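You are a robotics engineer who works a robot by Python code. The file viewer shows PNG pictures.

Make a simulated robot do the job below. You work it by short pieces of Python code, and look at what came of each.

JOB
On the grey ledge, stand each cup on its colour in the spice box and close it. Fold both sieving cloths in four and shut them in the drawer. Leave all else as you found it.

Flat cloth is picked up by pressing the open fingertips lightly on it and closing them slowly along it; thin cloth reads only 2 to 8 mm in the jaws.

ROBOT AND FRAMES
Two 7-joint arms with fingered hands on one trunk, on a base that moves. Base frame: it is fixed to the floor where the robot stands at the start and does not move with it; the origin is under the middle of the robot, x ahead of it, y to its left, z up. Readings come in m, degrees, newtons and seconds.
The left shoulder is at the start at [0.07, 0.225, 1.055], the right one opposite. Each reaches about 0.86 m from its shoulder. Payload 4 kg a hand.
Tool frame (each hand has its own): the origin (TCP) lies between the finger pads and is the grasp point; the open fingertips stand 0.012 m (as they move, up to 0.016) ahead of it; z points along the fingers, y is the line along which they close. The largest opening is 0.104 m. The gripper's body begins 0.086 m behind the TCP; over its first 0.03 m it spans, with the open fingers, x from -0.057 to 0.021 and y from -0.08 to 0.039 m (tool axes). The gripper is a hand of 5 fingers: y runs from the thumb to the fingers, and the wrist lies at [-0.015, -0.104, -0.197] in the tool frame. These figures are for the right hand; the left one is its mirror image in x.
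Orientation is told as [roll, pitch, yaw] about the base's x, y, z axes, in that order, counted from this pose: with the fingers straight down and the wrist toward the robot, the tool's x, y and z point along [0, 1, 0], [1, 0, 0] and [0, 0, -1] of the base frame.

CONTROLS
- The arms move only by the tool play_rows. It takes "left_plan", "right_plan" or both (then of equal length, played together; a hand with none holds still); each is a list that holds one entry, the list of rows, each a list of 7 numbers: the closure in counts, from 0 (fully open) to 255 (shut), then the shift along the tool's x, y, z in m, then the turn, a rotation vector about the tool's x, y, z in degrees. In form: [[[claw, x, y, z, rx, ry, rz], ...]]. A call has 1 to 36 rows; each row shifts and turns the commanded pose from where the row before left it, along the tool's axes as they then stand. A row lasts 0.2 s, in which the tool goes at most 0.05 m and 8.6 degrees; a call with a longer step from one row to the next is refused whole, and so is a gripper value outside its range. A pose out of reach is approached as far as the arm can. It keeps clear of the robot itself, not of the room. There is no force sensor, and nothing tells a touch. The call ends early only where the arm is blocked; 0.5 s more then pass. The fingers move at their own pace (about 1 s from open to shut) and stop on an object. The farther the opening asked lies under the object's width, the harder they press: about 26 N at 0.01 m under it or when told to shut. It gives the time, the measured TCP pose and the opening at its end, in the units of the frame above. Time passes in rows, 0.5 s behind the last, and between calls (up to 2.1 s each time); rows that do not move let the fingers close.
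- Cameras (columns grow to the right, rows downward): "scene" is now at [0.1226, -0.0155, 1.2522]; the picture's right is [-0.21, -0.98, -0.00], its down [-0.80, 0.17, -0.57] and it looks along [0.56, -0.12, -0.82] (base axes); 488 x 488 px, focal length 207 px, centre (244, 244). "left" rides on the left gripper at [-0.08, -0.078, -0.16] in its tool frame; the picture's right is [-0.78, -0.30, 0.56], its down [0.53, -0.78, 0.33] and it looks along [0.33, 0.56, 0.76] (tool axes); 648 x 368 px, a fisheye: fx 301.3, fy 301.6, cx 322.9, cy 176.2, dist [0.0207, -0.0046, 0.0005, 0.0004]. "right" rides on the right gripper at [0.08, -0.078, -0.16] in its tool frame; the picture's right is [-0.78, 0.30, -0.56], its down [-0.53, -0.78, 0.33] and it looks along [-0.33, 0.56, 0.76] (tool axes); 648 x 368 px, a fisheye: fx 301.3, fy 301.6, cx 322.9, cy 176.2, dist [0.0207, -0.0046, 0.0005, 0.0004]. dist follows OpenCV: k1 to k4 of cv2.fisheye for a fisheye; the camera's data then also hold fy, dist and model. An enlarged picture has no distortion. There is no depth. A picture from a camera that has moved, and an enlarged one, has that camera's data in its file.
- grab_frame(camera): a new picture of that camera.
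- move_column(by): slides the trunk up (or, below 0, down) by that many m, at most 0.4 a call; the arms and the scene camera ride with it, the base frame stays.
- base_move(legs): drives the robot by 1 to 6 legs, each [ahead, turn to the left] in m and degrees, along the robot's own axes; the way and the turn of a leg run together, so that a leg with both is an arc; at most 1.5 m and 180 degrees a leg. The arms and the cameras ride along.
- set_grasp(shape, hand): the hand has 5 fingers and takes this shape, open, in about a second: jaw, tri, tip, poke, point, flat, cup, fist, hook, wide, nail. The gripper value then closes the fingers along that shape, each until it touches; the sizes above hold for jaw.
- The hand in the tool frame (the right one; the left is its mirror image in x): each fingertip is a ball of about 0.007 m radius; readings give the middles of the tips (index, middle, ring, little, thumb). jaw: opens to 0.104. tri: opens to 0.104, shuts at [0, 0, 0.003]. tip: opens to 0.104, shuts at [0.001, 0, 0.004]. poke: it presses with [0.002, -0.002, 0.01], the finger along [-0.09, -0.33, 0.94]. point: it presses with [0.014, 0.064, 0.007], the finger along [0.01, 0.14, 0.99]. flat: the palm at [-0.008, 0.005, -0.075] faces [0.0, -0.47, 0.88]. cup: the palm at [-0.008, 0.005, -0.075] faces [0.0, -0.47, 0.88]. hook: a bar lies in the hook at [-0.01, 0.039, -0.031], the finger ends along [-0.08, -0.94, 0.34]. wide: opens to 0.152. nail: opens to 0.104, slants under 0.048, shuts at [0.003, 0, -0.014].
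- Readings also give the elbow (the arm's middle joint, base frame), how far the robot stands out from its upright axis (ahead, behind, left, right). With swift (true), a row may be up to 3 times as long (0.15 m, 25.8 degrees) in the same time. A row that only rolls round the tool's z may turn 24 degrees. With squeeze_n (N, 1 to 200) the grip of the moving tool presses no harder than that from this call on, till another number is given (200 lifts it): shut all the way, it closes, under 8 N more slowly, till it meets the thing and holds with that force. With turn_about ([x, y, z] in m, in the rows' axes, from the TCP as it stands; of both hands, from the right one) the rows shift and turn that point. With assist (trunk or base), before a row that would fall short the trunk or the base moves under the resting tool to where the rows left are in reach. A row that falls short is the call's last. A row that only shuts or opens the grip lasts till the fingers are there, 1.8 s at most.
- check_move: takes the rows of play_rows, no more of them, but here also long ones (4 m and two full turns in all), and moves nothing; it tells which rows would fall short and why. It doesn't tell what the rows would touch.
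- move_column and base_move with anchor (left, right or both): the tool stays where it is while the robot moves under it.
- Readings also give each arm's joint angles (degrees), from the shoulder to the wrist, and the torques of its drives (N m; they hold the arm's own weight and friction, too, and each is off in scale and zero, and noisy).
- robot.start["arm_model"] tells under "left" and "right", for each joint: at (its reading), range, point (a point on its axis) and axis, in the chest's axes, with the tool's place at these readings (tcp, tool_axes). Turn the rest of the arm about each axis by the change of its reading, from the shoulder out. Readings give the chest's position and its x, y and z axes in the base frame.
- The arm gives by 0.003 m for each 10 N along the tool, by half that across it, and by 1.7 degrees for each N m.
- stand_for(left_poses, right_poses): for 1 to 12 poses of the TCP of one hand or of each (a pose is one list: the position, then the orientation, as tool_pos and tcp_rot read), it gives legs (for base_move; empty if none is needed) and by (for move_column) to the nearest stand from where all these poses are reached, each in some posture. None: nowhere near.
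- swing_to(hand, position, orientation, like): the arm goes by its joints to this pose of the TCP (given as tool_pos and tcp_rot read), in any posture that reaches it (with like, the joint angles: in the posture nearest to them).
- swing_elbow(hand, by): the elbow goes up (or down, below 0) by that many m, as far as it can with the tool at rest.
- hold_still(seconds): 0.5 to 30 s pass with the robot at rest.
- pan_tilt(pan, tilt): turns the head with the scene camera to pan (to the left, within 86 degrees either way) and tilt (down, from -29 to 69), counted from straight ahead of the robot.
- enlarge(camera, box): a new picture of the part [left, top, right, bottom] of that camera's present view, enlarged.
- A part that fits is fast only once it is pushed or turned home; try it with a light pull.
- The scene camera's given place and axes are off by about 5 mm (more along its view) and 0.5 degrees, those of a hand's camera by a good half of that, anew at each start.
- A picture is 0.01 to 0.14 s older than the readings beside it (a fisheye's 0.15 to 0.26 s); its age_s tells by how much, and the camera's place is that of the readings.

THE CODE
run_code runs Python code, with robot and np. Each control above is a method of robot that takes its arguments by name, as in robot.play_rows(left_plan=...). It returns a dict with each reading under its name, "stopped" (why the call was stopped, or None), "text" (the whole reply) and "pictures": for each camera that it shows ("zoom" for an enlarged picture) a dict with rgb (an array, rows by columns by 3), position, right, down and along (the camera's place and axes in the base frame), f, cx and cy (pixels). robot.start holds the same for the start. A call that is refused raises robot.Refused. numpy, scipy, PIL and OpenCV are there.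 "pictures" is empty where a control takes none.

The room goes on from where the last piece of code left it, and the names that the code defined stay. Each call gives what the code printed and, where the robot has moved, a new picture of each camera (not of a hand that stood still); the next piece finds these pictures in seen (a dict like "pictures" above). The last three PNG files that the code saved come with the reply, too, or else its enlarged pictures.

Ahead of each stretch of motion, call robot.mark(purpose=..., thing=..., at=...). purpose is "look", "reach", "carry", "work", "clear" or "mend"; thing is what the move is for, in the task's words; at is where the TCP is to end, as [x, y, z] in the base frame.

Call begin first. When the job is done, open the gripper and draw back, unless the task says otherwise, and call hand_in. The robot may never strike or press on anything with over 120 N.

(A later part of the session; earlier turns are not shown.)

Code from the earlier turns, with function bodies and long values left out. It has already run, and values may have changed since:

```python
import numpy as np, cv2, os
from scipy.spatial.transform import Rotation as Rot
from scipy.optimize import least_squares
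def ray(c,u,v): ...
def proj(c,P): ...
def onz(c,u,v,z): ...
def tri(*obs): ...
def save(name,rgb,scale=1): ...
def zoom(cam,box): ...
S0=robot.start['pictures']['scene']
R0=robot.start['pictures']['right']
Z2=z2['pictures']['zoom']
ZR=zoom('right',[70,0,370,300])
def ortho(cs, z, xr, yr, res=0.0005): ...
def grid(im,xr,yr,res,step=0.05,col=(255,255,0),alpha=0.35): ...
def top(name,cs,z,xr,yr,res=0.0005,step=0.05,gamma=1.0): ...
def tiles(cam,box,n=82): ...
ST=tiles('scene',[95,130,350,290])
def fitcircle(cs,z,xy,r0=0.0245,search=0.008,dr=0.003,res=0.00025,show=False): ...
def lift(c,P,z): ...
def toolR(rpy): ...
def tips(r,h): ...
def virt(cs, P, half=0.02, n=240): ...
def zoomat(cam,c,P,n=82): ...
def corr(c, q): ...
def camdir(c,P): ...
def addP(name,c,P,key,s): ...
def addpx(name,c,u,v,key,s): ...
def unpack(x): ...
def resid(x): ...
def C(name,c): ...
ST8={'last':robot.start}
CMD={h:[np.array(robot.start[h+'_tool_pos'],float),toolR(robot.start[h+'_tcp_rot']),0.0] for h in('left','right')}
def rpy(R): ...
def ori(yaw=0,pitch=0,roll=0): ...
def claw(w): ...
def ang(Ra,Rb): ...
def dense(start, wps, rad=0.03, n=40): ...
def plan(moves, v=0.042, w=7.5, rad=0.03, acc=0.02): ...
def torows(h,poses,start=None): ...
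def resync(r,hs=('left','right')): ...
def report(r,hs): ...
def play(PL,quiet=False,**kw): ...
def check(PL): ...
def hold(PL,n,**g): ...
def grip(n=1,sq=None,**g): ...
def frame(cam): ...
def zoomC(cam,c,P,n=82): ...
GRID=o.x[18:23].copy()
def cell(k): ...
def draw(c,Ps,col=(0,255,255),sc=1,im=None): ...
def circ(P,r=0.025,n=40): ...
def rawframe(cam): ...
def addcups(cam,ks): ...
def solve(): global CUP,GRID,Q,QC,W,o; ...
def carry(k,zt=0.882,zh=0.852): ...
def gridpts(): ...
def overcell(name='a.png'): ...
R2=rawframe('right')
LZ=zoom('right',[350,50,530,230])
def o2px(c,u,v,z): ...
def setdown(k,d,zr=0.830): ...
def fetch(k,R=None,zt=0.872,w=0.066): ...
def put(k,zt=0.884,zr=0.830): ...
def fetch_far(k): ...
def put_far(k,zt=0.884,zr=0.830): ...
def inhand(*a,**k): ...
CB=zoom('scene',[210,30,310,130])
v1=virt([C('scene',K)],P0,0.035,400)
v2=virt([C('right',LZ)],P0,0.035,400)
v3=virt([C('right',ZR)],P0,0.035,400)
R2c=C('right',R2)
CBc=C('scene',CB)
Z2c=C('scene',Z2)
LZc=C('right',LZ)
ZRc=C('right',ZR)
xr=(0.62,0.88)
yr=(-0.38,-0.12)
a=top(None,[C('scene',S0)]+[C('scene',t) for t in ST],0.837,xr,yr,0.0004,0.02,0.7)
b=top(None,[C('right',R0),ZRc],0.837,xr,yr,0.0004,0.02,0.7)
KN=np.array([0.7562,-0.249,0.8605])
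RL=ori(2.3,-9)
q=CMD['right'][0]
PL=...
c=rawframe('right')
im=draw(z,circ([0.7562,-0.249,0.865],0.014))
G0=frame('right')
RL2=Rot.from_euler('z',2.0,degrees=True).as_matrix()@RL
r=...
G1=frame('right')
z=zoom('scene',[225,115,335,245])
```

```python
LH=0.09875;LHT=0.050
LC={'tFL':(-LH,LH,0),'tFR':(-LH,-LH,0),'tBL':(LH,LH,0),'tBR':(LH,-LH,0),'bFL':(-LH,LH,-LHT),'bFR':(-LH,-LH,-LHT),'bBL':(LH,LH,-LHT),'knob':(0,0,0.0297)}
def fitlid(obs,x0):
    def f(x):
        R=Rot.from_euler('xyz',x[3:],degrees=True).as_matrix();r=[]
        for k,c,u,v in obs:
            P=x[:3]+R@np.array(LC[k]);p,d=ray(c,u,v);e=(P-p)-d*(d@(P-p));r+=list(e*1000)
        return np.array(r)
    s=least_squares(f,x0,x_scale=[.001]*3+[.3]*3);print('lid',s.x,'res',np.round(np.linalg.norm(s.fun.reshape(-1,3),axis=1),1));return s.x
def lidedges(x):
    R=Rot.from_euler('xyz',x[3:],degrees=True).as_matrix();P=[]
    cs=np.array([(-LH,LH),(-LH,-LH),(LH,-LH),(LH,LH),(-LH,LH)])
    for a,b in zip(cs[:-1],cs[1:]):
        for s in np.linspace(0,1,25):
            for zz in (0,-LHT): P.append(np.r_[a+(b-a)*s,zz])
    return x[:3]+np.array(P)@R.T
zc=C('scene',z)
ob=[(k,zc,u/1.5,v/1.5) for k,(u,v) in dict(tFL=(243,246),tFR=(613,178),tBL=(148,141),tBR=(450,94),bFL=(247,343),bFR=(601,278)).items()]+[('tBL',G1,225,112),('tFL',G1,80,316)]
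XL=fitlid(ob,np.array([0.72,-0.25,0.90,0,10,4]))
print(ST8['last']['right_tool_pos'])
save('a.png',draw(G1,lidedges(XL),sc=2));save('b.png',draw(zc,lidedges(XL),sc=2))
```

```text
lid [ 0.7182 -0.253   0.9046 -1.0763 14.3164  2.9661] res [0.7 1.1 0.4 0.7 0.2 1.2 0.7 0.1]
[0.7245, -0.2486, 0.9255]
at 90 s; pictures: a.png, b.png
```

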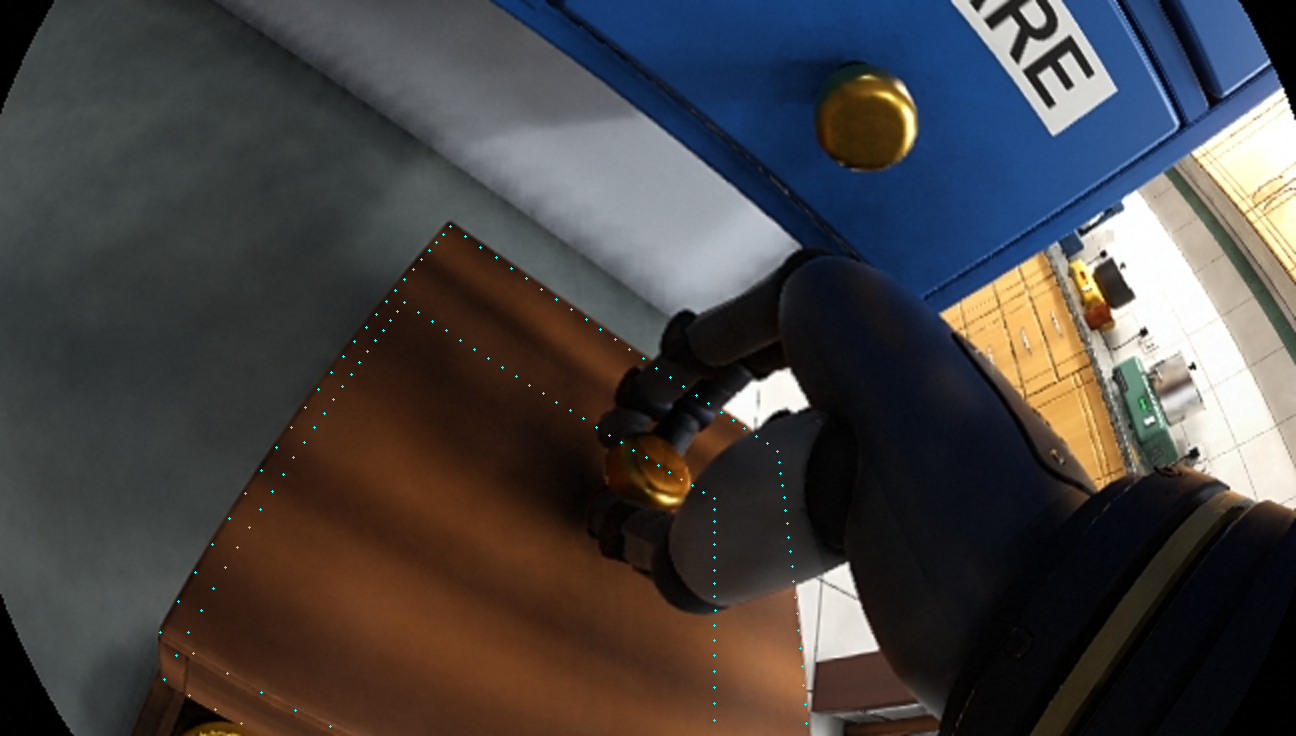

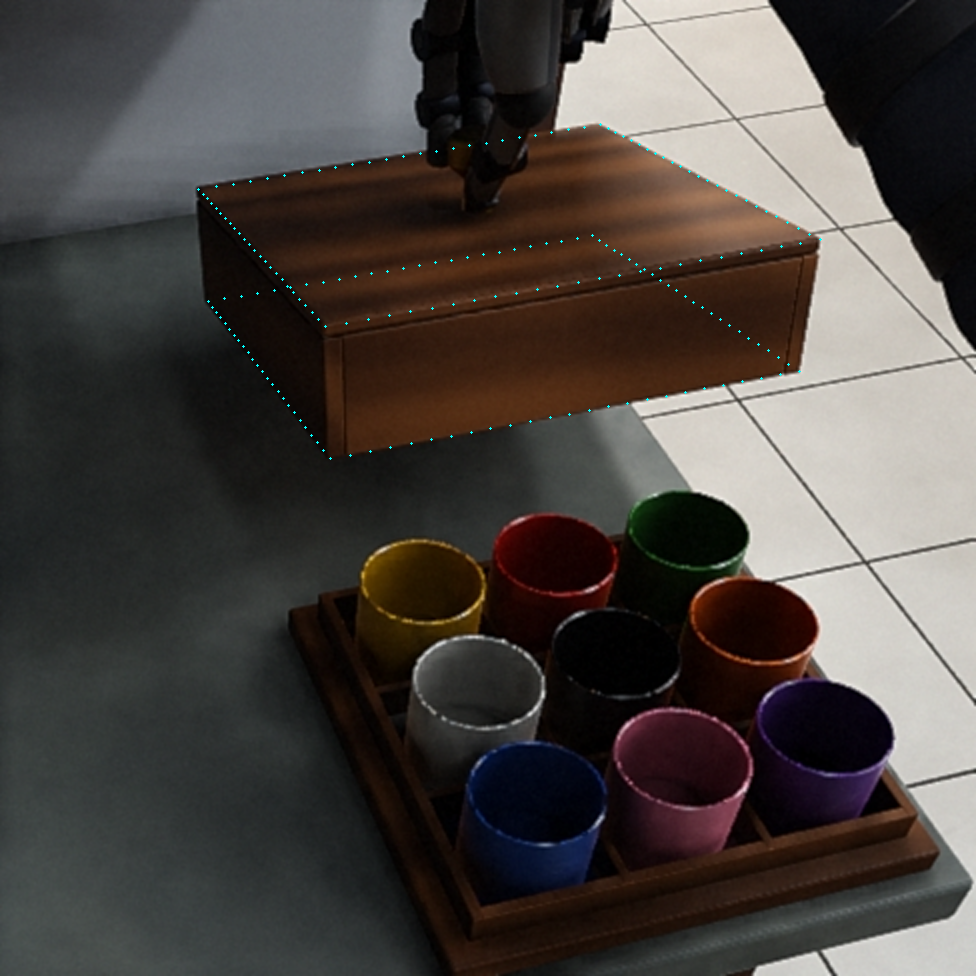

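```python
def lidtarget(XL,z):
    Rl=Rot.from_euler('xyz',XL[3:],degrees=True).as_matrix();Rt=Rot.from_euler('z',GRID[3]).as_matrix()
    dR=Rt@Rl.T;p,R,_=CMD['right']
    return np.array([GRID[0],GRID[1],z])+dR@(p-XL[:3]),dR@R
pt,Rt=lidtarget(XL,0.903);print(pt,rpy(Rt))
PL=plan({'right':[([0.66,-0.25,pt[2]+0.008],Rt,None,0.03),([pt[0]+0.02,pt[1],pt[2]+0.008],None,None,0.03),(pt,)]},rad=0.02,acc=0.012);check(PL)
r=play(PL);print(r['right_fingertips'])
G1=frame('right');z=zoom('scene',[235,140,355,260]);zc=C('scene',z)
XT=np.array([GRID[0],GRID[1],0.903,0,0,np.degrees(GRID[3])])
save('a.png',draw(G1,lidedges(XT),sc=2));save('b.png',draw(zc,lidedges(XT),sc=2))
```

```text
[ 0.5225 -0.2527  0.9239] [  0.8127 -23.3348   5.271 ]
9 rows: every row is in reach
right fingertips at the last pose, as now bent (base frame): [[0.534, -0.243, 0.925], [0.539, -0.26, 0.926], [0.495, -0.28, 0.982], [0.494, -0.293, 0.985], [0.509, -0.252, 0.916]]
  right pos [ 0.5238 -0.2523  0.9236] rot [0.6, -23.4, 5.5] err mm [ 1.3  0.4 -0.3] w 0.0 t 92.9
[[0.0068, -0.001, 0.0041], [-0.0094, 0.001, 0.0029], [-0.0248, -0.0078, -0.0583], [-0.0361, -0.0079, -0.0644], [-0.002, -0.0039, 0.0019]]
at 93 s; pictures: scene, right, a.png, b.png
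```

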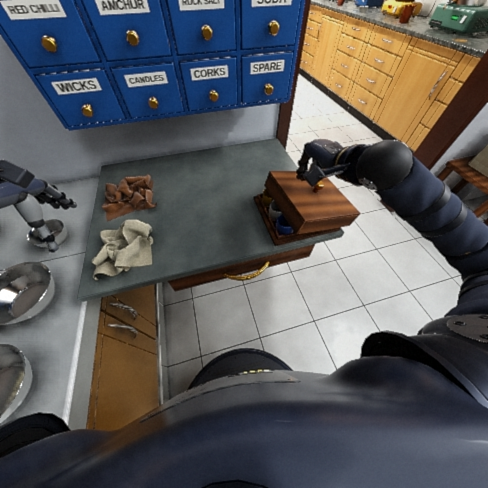

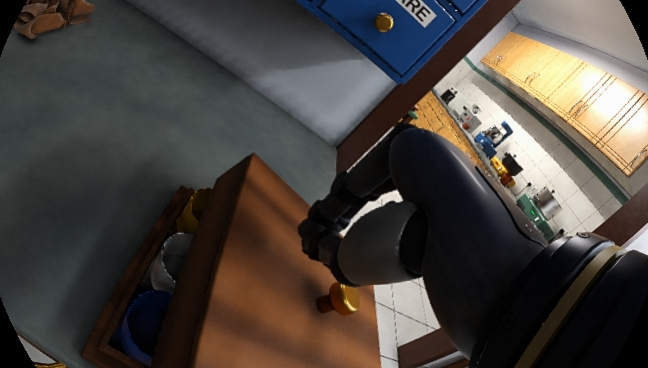

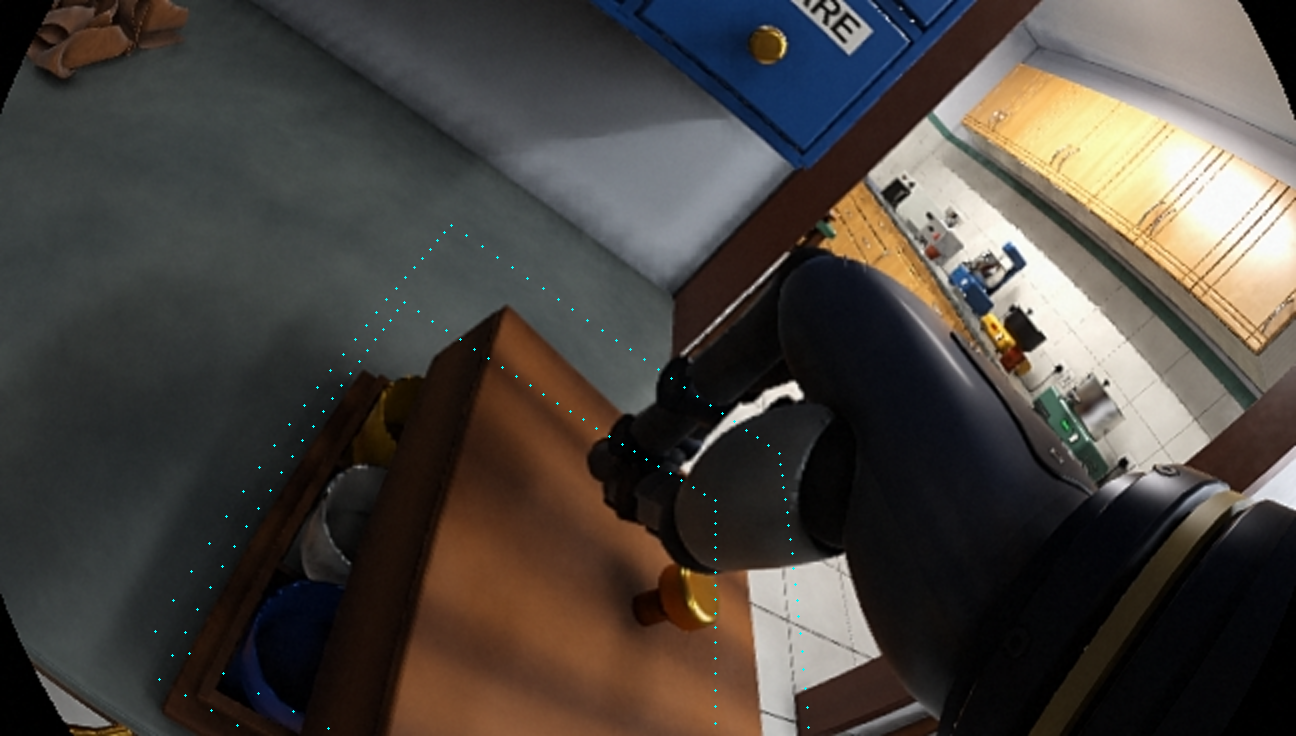

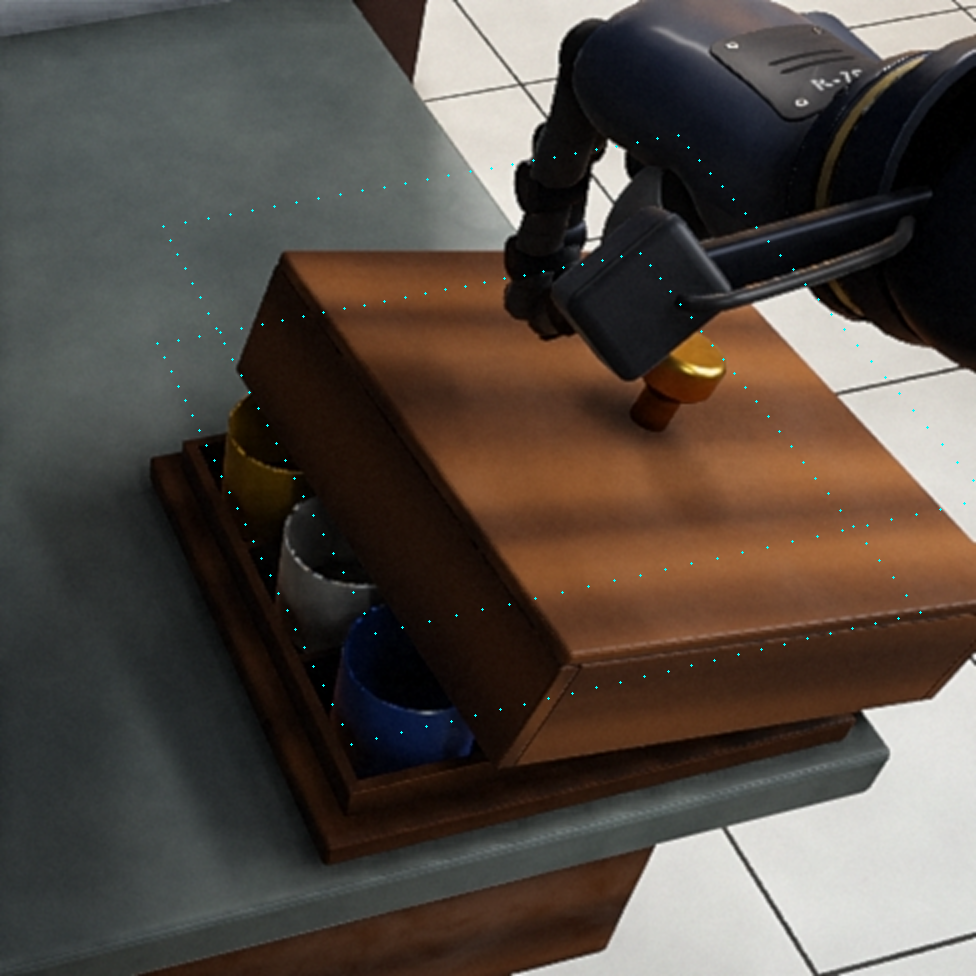

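```python
z=zoom('scene',[245,150,365,270]);zc=C('scene',z);G1=frame('right');gz=C('right',zoom('right',[270,230,408,368]))
save('a.png',z['rgb'],2);save('b.png',gz['rgb'])
im=draw(zc,gridpts(),sc=2);save('c.png',np.vstack([draw(G1,gridpts(),sc=2)]))
```

```text
at 94 s; pictures: a.png, b.png, c.png
```

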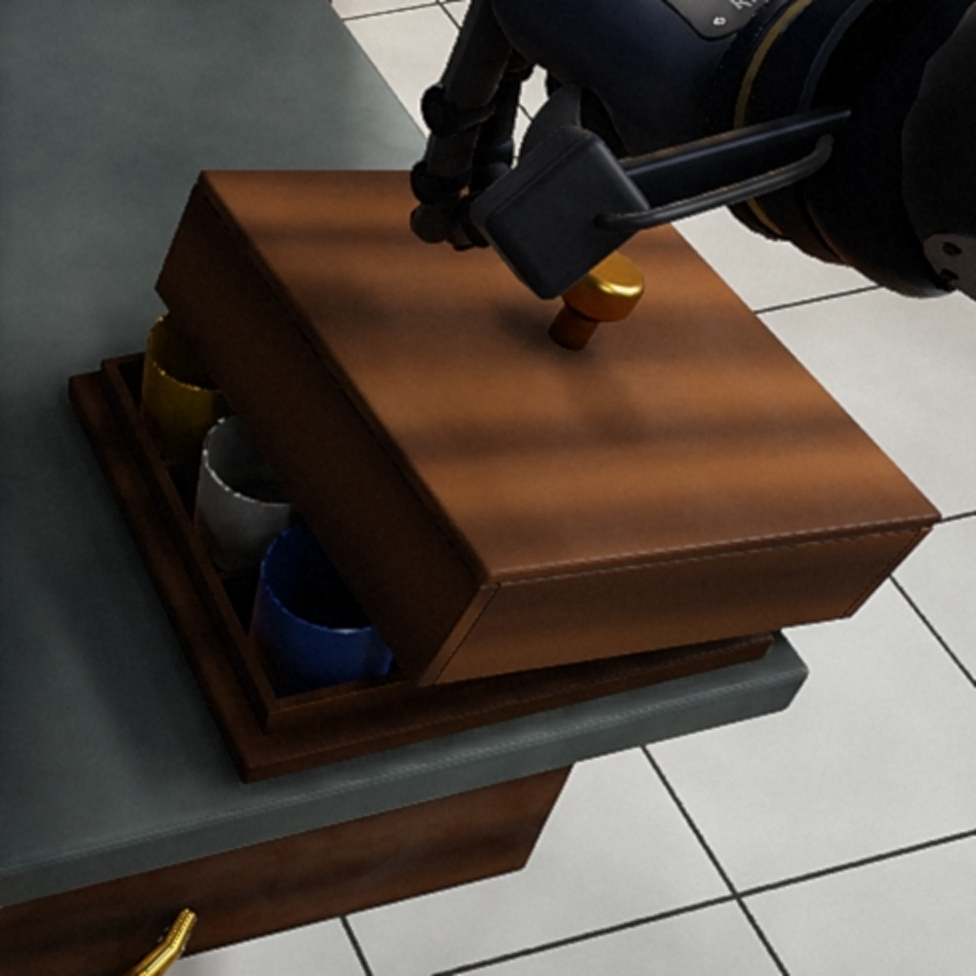

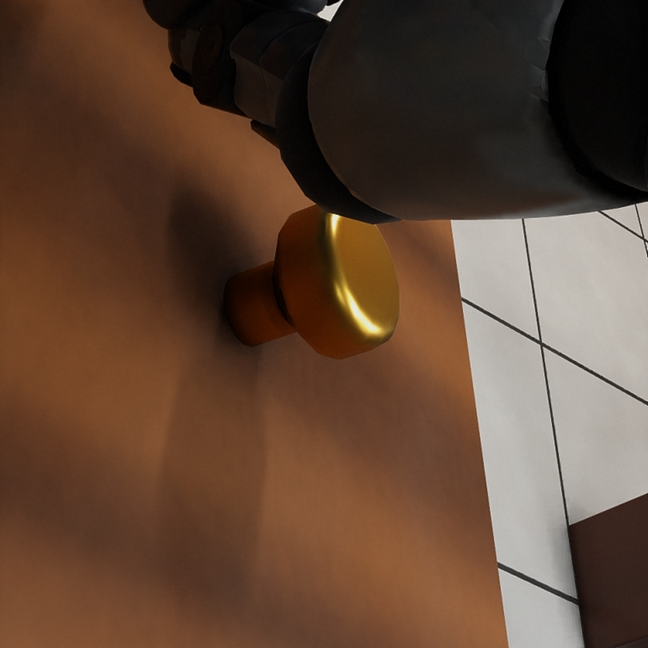

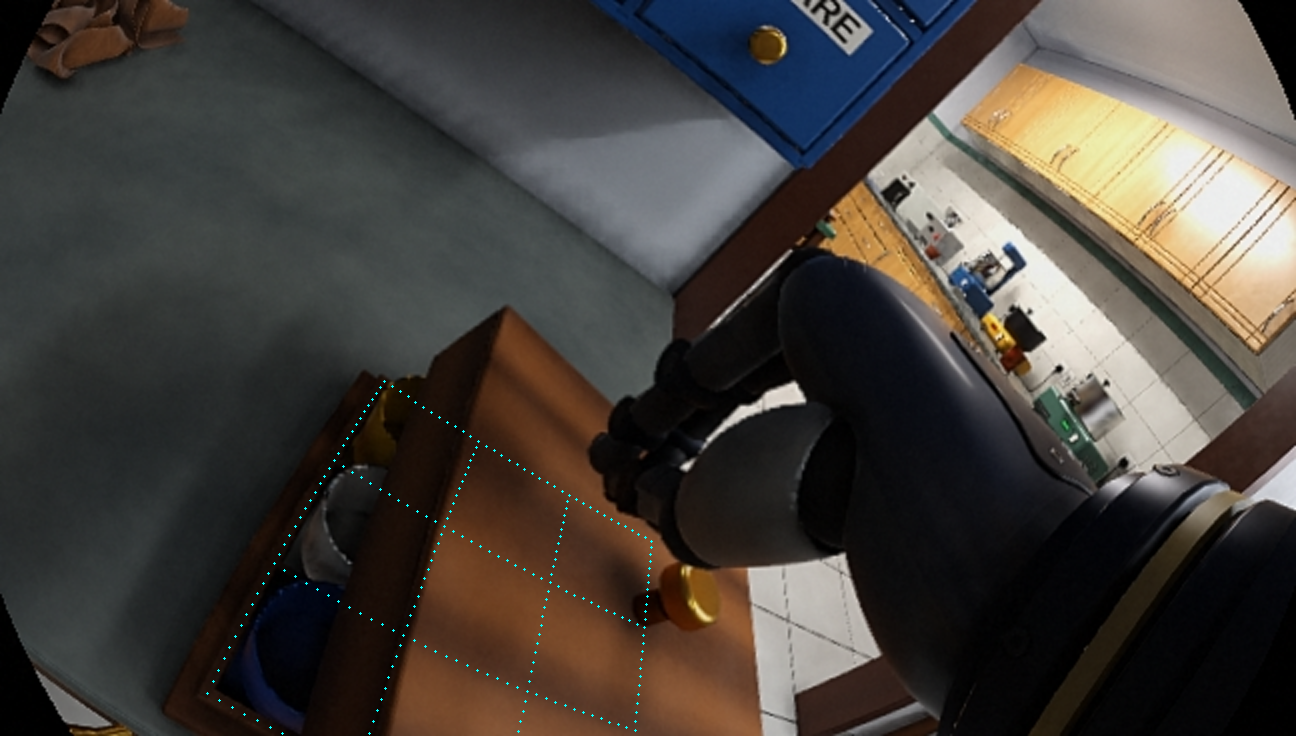

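```python
LC['foot']=(0,0,0)
ob=[(k,zc,u/2,v/2) for k,(u,v) in dict(tBL=(203,170),bBL=(154,288),tFL=(487,577),bFL=(420,687),tFR=(942,513),bFR=(851,616),knob=(612,268),foot=(569,334)).items()]+[('tBL',G1,253,153),('bBL',G1,216.5,180),('knob',gz,364,272),('foot',gz,247,309)]
XL=fitlid(ob,np.array([0.5,-0.29,0.87,12,-5,10]))
im=draw(zc,lidedges(XL),sc=2);im=draw(zc,gridpts(),(255,255,0),sc=2,im=im);save('a.png',im)
Rl=Rot.from_euler('xyz',XL[3:],degrees=True).as_matrix()
for k,v in LC.items(): print(k,XL[:3]+Rl@np.array(v))
print('bBR',XL[:3]+Rl@np.array([LH,-LH,-LHT]))
```

```text
lid [ 0.522  -0.3023  0.8661 14.4427 -1.702   9.828 ] res [0.8 0.7 1.3 0.8 0.7 1.  0.5 1.9 0.3 1.1 0.4 1.4]
tFL [ 0.4076 -0.225   0.8878]
tFR [ 0.4417 -0.4132  0.8386]
tBL [ 0.6022 -0.1913  0.8937]
tBR [ 0.6363 -0.3795  0.8444]
bFL [ 0.4069 -0.2125  0.8394]
bFR [ 0.441  -0.4007  0.7902]
bBL [ 0.6015 -0.1788  0.8453]
knob [ 0.5224 -0.3097  0.8949]
foot [ 0.522  -0.3023  0.8661]
bBR [ 0.6355 -0.367   0.796 ]
at 94 s; pictures: a.png
```

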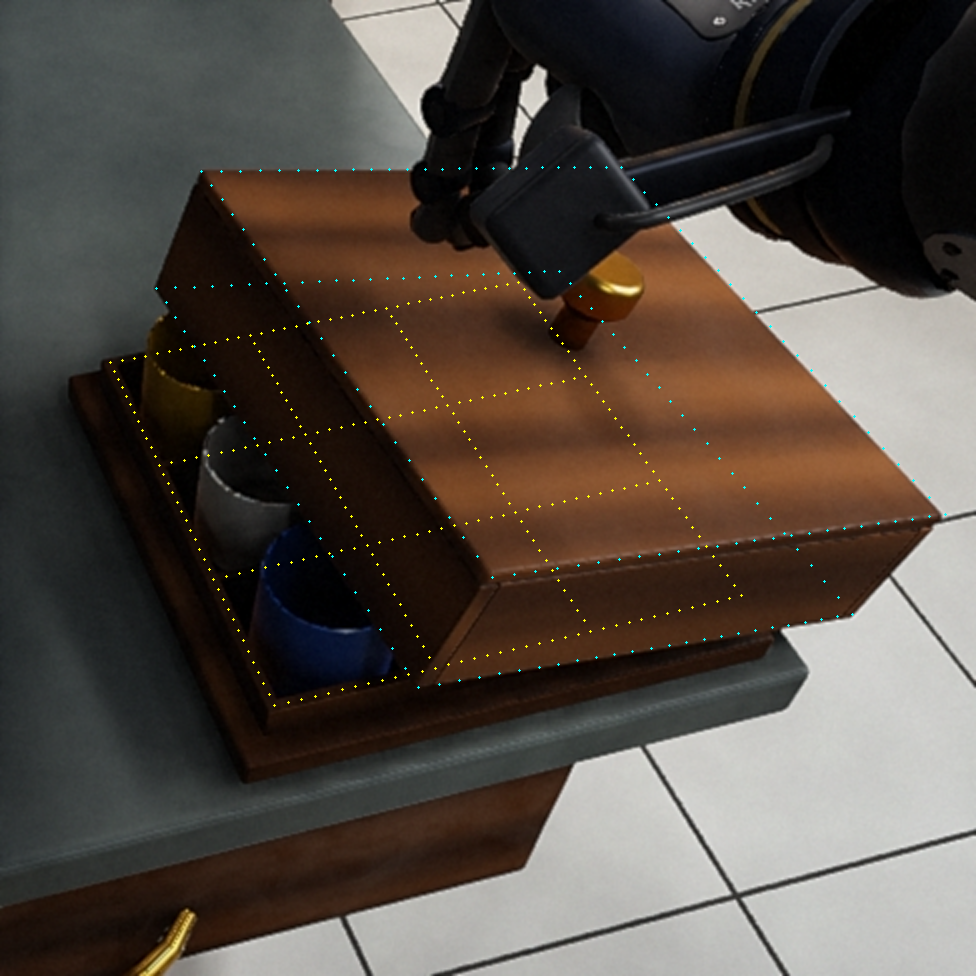

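```python
n=Rl[:,2];RG=Rl@ori(0);PG=XL[:3]+0.0145*n
robot.mark(purpose='mend',thing='spice box lid',at=PG.tolist())
PL=plan({'right':[(XL[:3]+0.062*n,RG,claw(0.056)),(PG+0.012*n,None,None,0.015),(PG,None,None,0.008)]},rad=0.012);check(PL)
r=play(PL);print(r['right_fingertips'])
c=rawframe('right');gz=C('right',zoomat('right',c,PG,160))
def circ3(P,R,r,n=30):
    t=np.linspace(0,2*np.pi,n,endpoint=False);return np.array(P)+r*(np.cos(t)[:,None]*R[:,0]+np.sin(t)[:,None]*R[:,1])
save('a.png',draw(gz,np.vstack([circ3(XL[:3],Rl,0.0068),circ3(XL[:3]+0.027*n,Rl,0.014),circ3(XL[:3]+0.019*n,Rl,0.014)])))
z=zoom('scene',[265,155,355,245]);save('b.png',z['rgb'],1.5)
```

```text
9 rows: every row is in reach
right fingertips at the last pose, as now bent (base frame): [[0.523, -0.297, 0.879], [0.525, -0.314, 0.875], [0.521, -0.346, 0.935], [0.523, -0.358, 0.938], [0.521, -0.306, 0.878]]
  right pos [ 0.5234 -0.305   0.8797] rot [14.4, -1.8, 9.8] err mm [ 1.2  0.9 -0.4] w 0.0551 t 95.8
[[0.0084, 0.0352, 0.0051], [-0.0097, 0.0353, 0.0045], [-0.0251, -0.0074, -0.0561], [-0.036, -0.0095, -0.0622], [0.0002, -0.0367, 0.0033]]
at 96 s; pictures: scene, right, a.png, b.png
```

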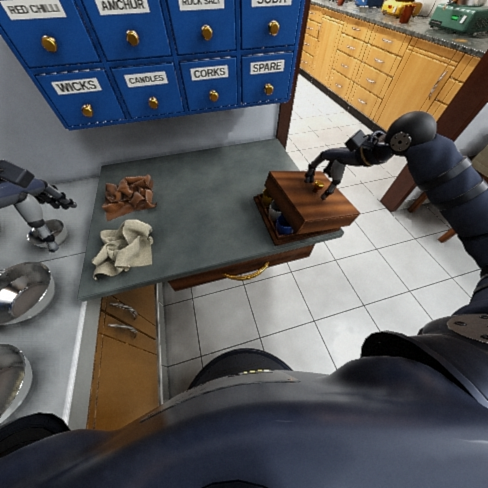

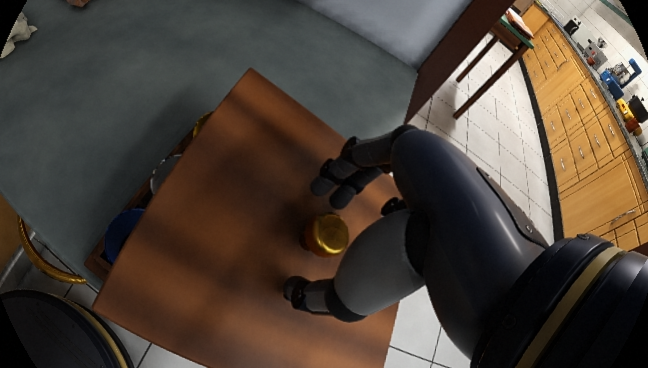

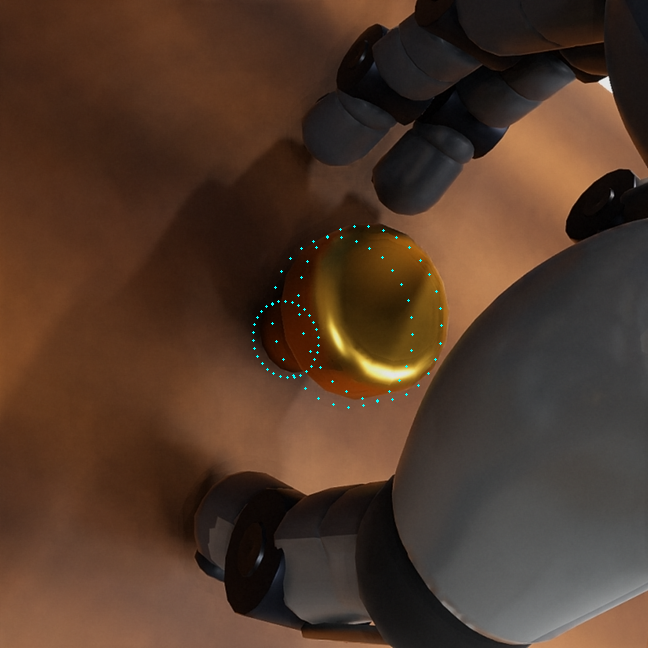

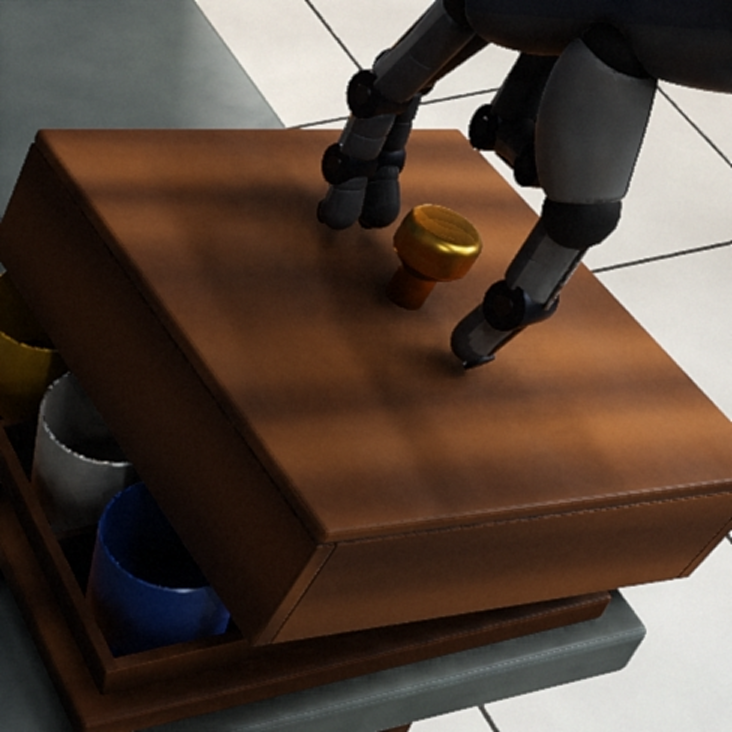

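```python
PG2=PG+RG@np.array([-0.002,0,0.0005])
PL={'right':[(PG2,RG,claw(0.046)),(PG2,RG,claw(0.036)),(PG2,RG,255)]}
r=play(PL,squeeze_n=14);print(r['right_fingertips'])
c=rawframe('right');gz=C('right',zoomat('right',c,PG,160));save('a.png',gz['rgb'])
z=zoom('scene',[275,150,357,232]);save('b.png',(255*(z['rgb']/255.)**0.7),1.5)
```

```text
right pos [ 0.5229 -0.3073  0.8787] rot [14.4, -1.7, 9.8] err mm [ 0.4  0.4 -0.5] w 0.0125 t 98.8
[[0.0088, 0.0095, 0.0036], [-0.0093, 0.0094, 0.0033], [-0.0242, -0.0069, -0.062], [-0.0364, -0.0081, -0.067], [0.0003, -0.0144, 0.0024]]
at 99 s; pictures: scene, right, a.png, b.png
```

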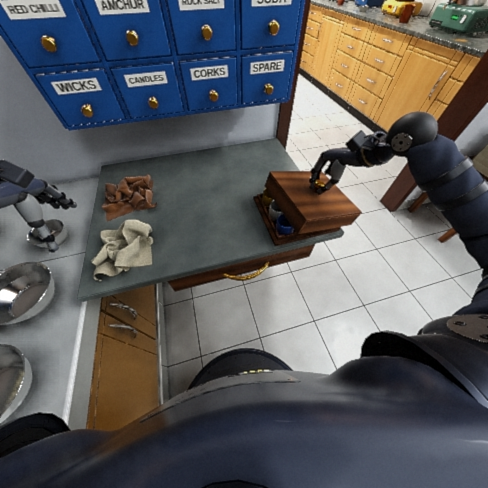

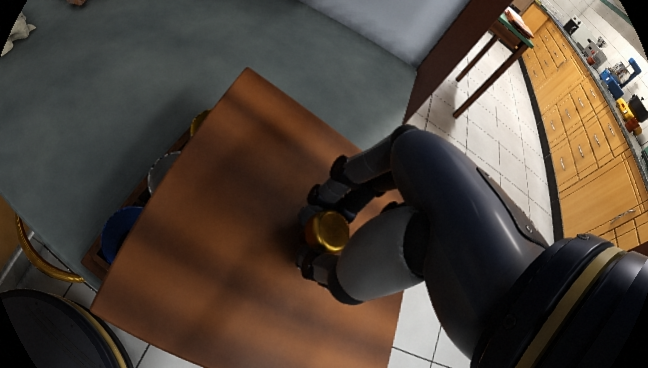

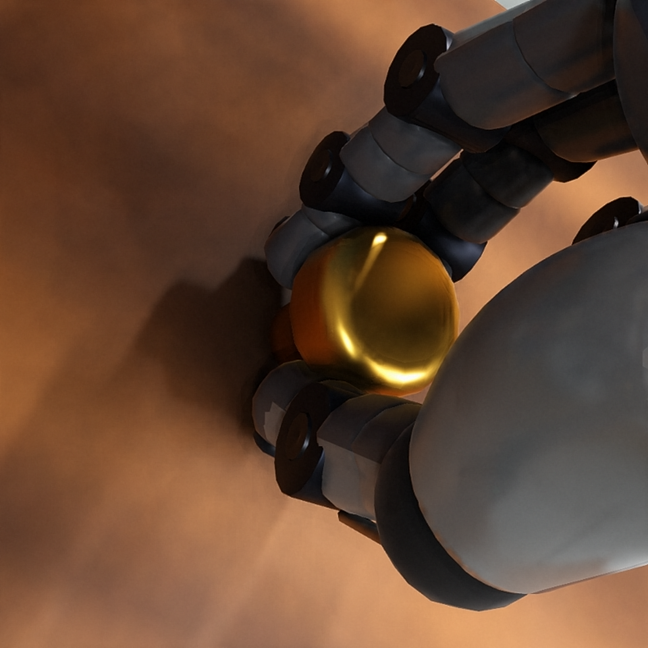

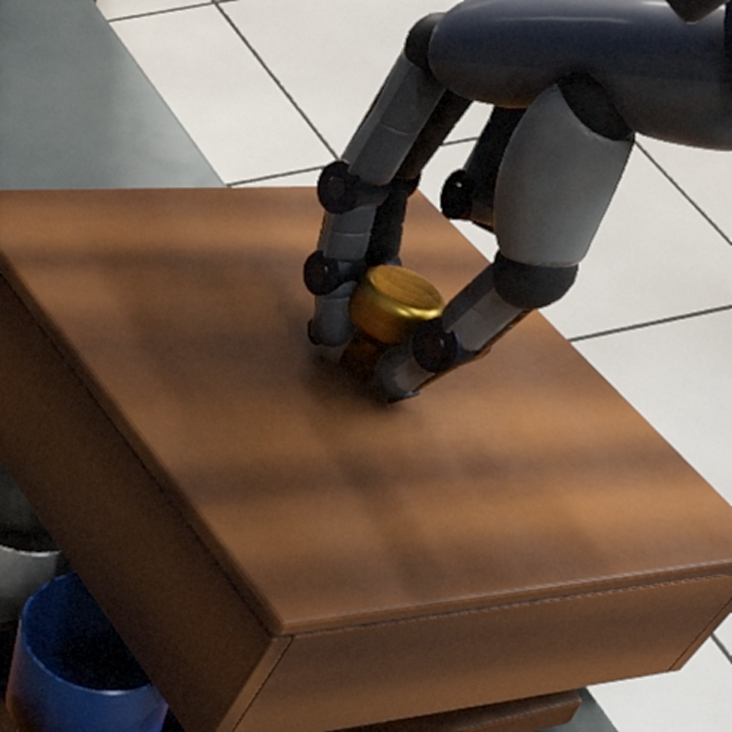

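```python
R1_=ori(9.0)
PL=plan({'right':[(PG2+[0,0.001,0.008],None,None,0.008),(PG2+[0,0.010,0.038],R1_,None,0.012)]},rad=0.005,acc=0.008,w=5);check(PL)
r=play(PL);print(r['right_fingertips'])
G1=frame('right');z=zoom('scene',[245,135,365,255]);zc=C('scene',z)
def lidpred(XL,pA,RA,pB,RB):
    dR=RB@RA.T;R=dR@Rot.from_euler('xyz',XL[3:],degrees=True).as_matrix()
    return np.r_[pB+dR@(XL[:3]-pA),Rot.from_matrix(R).as_euler('xyz',degrees=True)]
XP=lidpred(XL,PG,RG,*CMD['right'][:2]);print(XP)
save('a.png',draw(G1,lidedges(XP),sc=2));save('b.png',draw(zc,lidedges(XP),sc=2))
```

```text
12 rows: every row is in reach
right fingertips at the last pose, as now bent (base frame): [[0.532, -0.286, 0.914], [0.534, -0.305, 0.914], [0.52, -0.322, 0.979], [0.521, -0.334, 0.984], [0.508, -0.299, 0.915]]
  right pos [ 0.523  -0.2968  0.918 ] rot [0.1, 0.0, 9.1] err mm [0.5 0.9 0.8] w 0.0106 t 101.9
[[0.0088, 0.0095, 0.0036], [-0.0084, 0.0081, 0.0039], [-0.0252, -0.0036, -0.0663], [-0.0375, -0.0056, -0.0695], [0.0003, -0.0137, 0.0017]]
[ 0.5225 -0.2977  0.9027  0.      0.      9.    ]
at 102 s; pictures: scene, right, a.png, b.png
```

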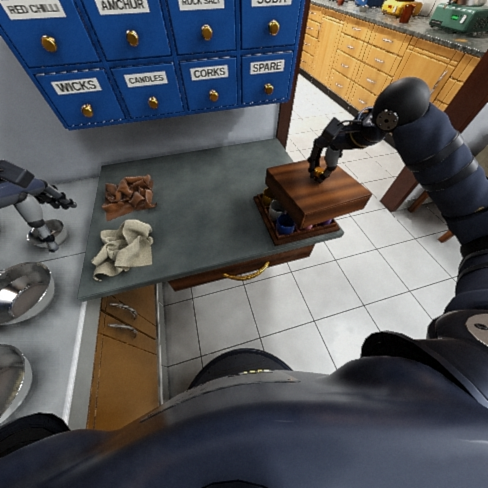

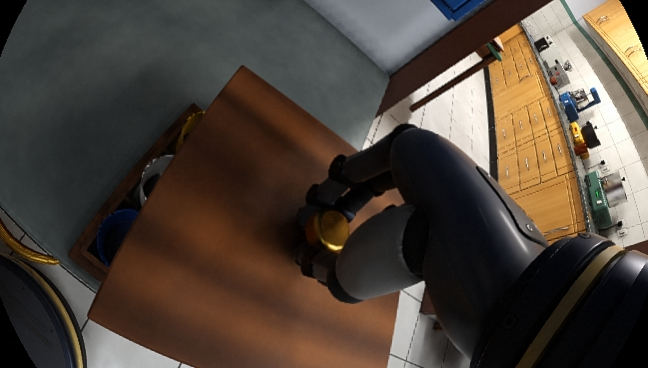

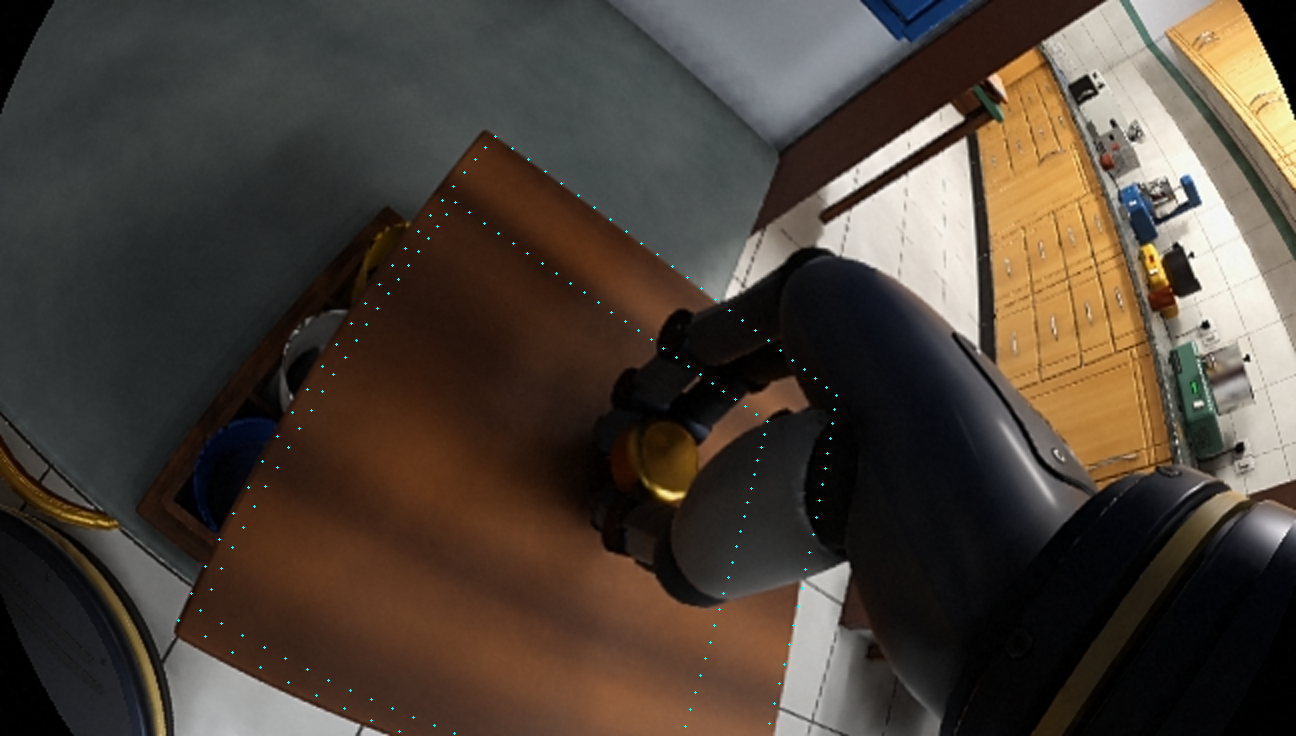

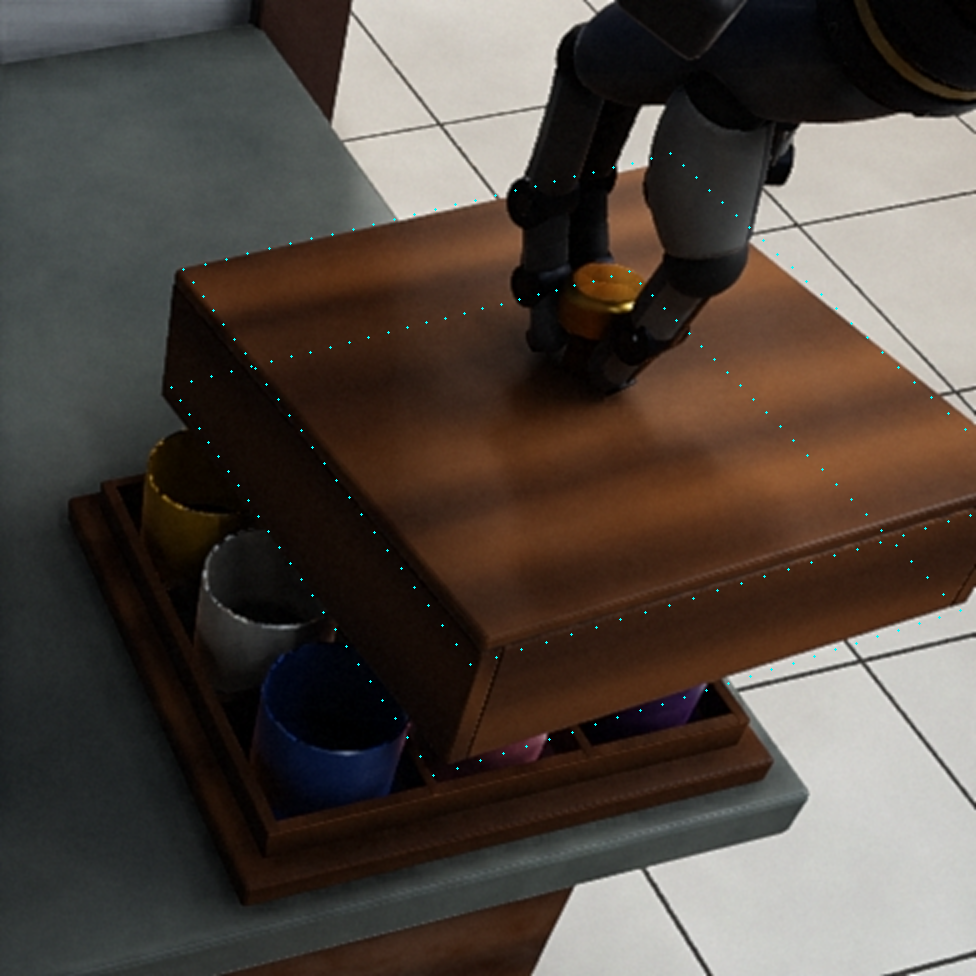

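```python
ob=[(k,zc,u/2,v/2) for k,(u,v) in dict(tBL=(177,270),bBL=(163,394),tFL=(486,644),bFL=(449,764),bFR=(966,601),knob=(608,279)).items()]+[('tBL',G1,243,65),('tFL',G1,87.5,316.5)]
XL=fitlid(ob,XP)
def traycorner(i,j):
    a=GRID[3];ex=np.array([np.cos(a),np.sin(a),0]);ey=np.array([-np.sin(a),np.cos(a),0]);h=1.5*GRID[4]+0.0022
    return GRID[:3]+h*(i*ex+j*ey)
for nm,(i,j),(u,v) in (('BL',(1,1),(102,482)),('FL',(-1,1),(269,829)),('FR',(-1,-1),(749,721))):
    print(nm,onz(zc,u/2,v/2,GRID[2])-traycorner(i,j))
pt,Rt=lidtarget(XL,0.897);print(pt,rpy(Rt))
robot.mark(purpose='carry',thing='spice box lid',at=[float(pt[0]),float(pt[1]),float(pt[2]-0.049)])
PL=plan({'right':[(pt+[0,-0.01,0.004],Rt,None,0.015),(pt,None,None,0.01)]},rad=0.005,acc=0.008,w=4)
r=play(PL);print(r['right_fingertips'])
G1=frame('right');z=zoom('scene',[240,138,360,258]);zc=C('scene',z)
XT=np.array([GRID[0],GRID[1],0.897,0,0,np.degrees(GRID[3])])
save('a.png',draw(G1,lidedges(XT),sc=2));save('b.png',draw(zc,lidedges(XT),sc=2))
```

```text
lid [ 0.5225 -0.2965  0.906   1.5497  2.4978 10.503 ] res [0.3 0.5 0.5 0.4 1.1 1.8 0.2 0.5]
BL [-0.0004  0.0001 -0.    ]
FL [ 0.0019 -0.0005  0.    ]
FR [-0.0002  0.0004  0.    ]
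[ 0.521  -0.257   0.9082] [-1.4852 -2.5367  2.864 ]
  right pos [ 0.5217 -0.2566  0.9084] rot [-1.4, -2.7, 3.0] err mm [0.7 0.4 0.2] w 0.0106 t 103.8
[[0.0088, 0.0095, 0.0036], [-0.0084, 0.0081, 0.0039], [-0.0252, -0.0036, -0.0663], [-0.0375, -0.0056, -0.0695], [0.0003, -0.0137, 0.0017]]
at 104 s; pictures: scene, right, a.png, b.png
```

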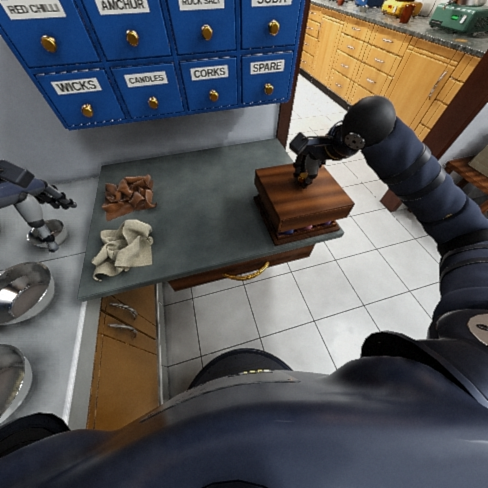

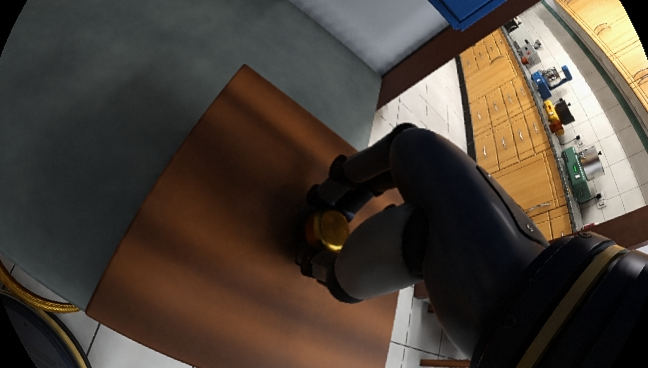

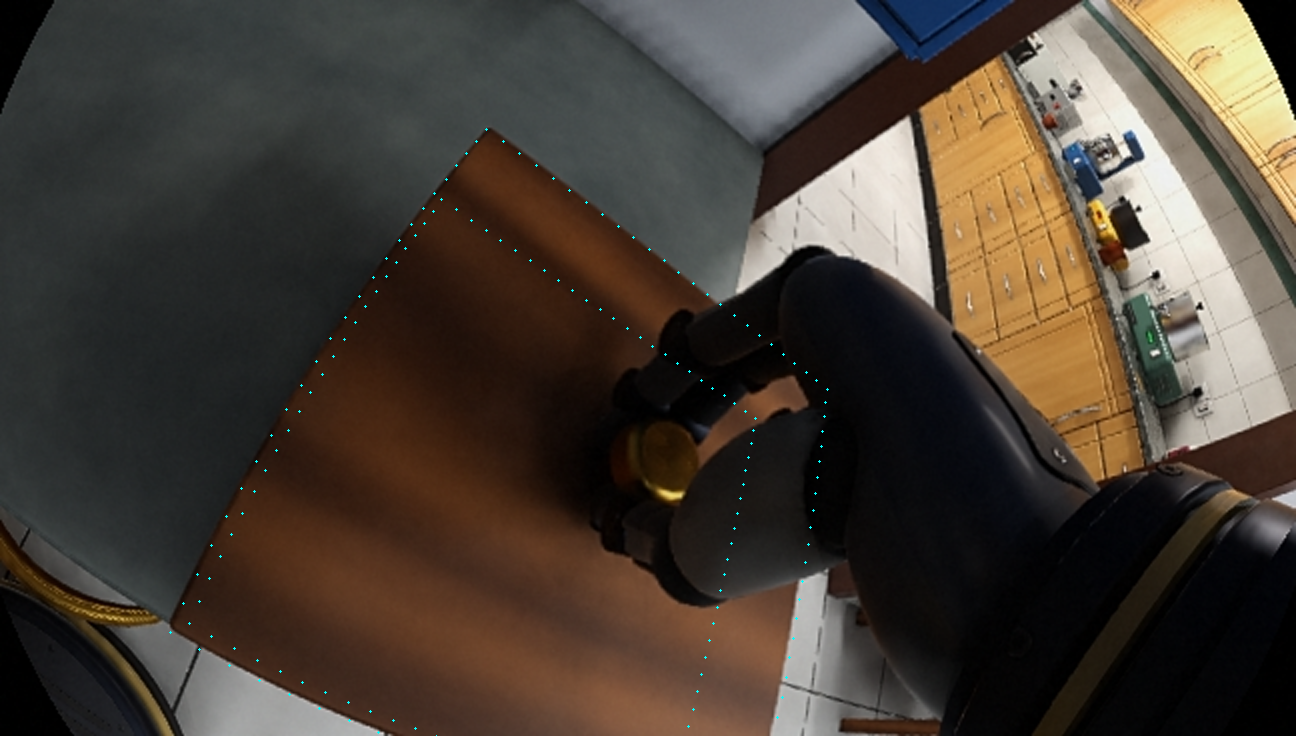

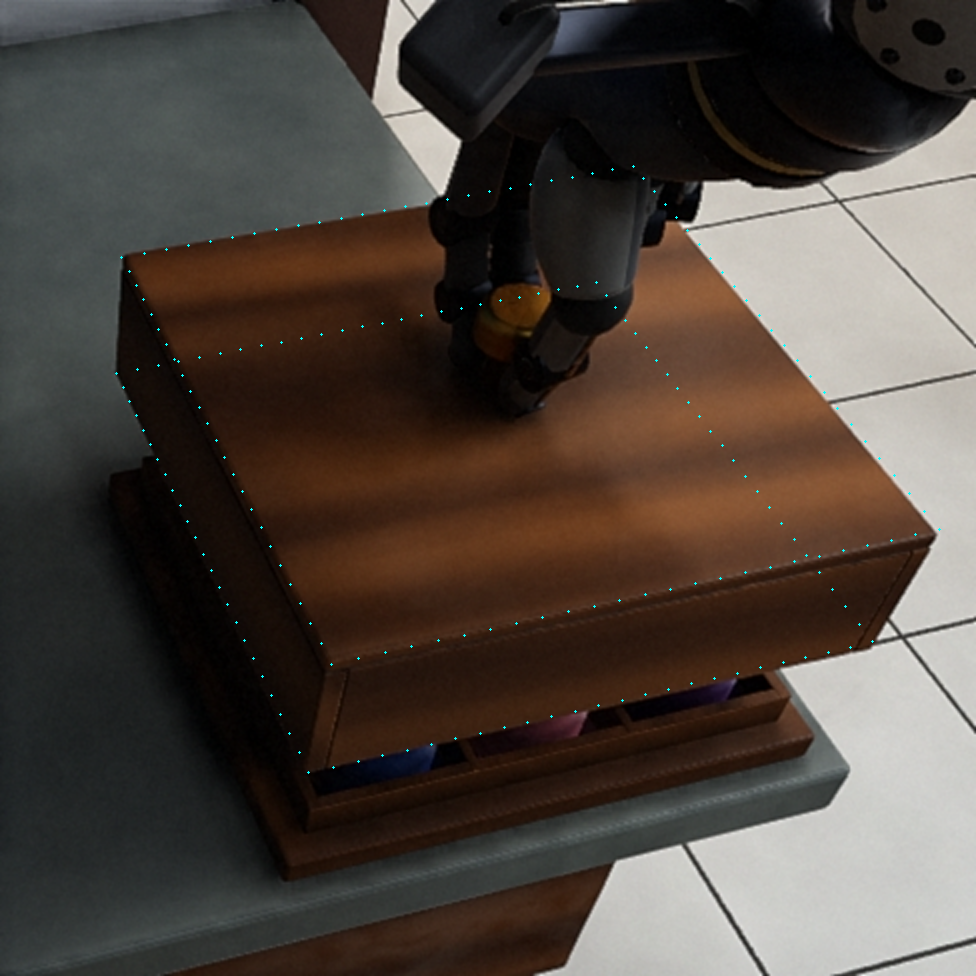

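```python
pe=pt+[-0.0003,-0.0006,-0.0495]
r=play(plan({'right':[(pe+[0,0,0.022],None,None,0.012),(pe,None,None,0.006)]},rad=0.003,acc=0.008));print(r['right_fingertips'])
G1=frame('right');z=zoom('scene',[240,145,350,255]);zc=C('scene',z)
XT[2]=0.848
save('b.png',draw(zc,lidedges(XT),sc=2))
```

```text
right pos [ 0.5212 -0.2567  0.8614] rot [-1.5, -2.8, 3.1] err mm [0.5 0.9 2.7] w 0.0089 t 105.7
[[0.0088, 0.0095, 0.0036], [-0.0084, 0.0081, 0.0039], [-0.0252, -0.0036, -0.0663], [-0.0375, -0.0056, -0.0695], [0.0003, -0.0137, 0.0017]]
at 106 s; pictures: scene, right, b.png
```

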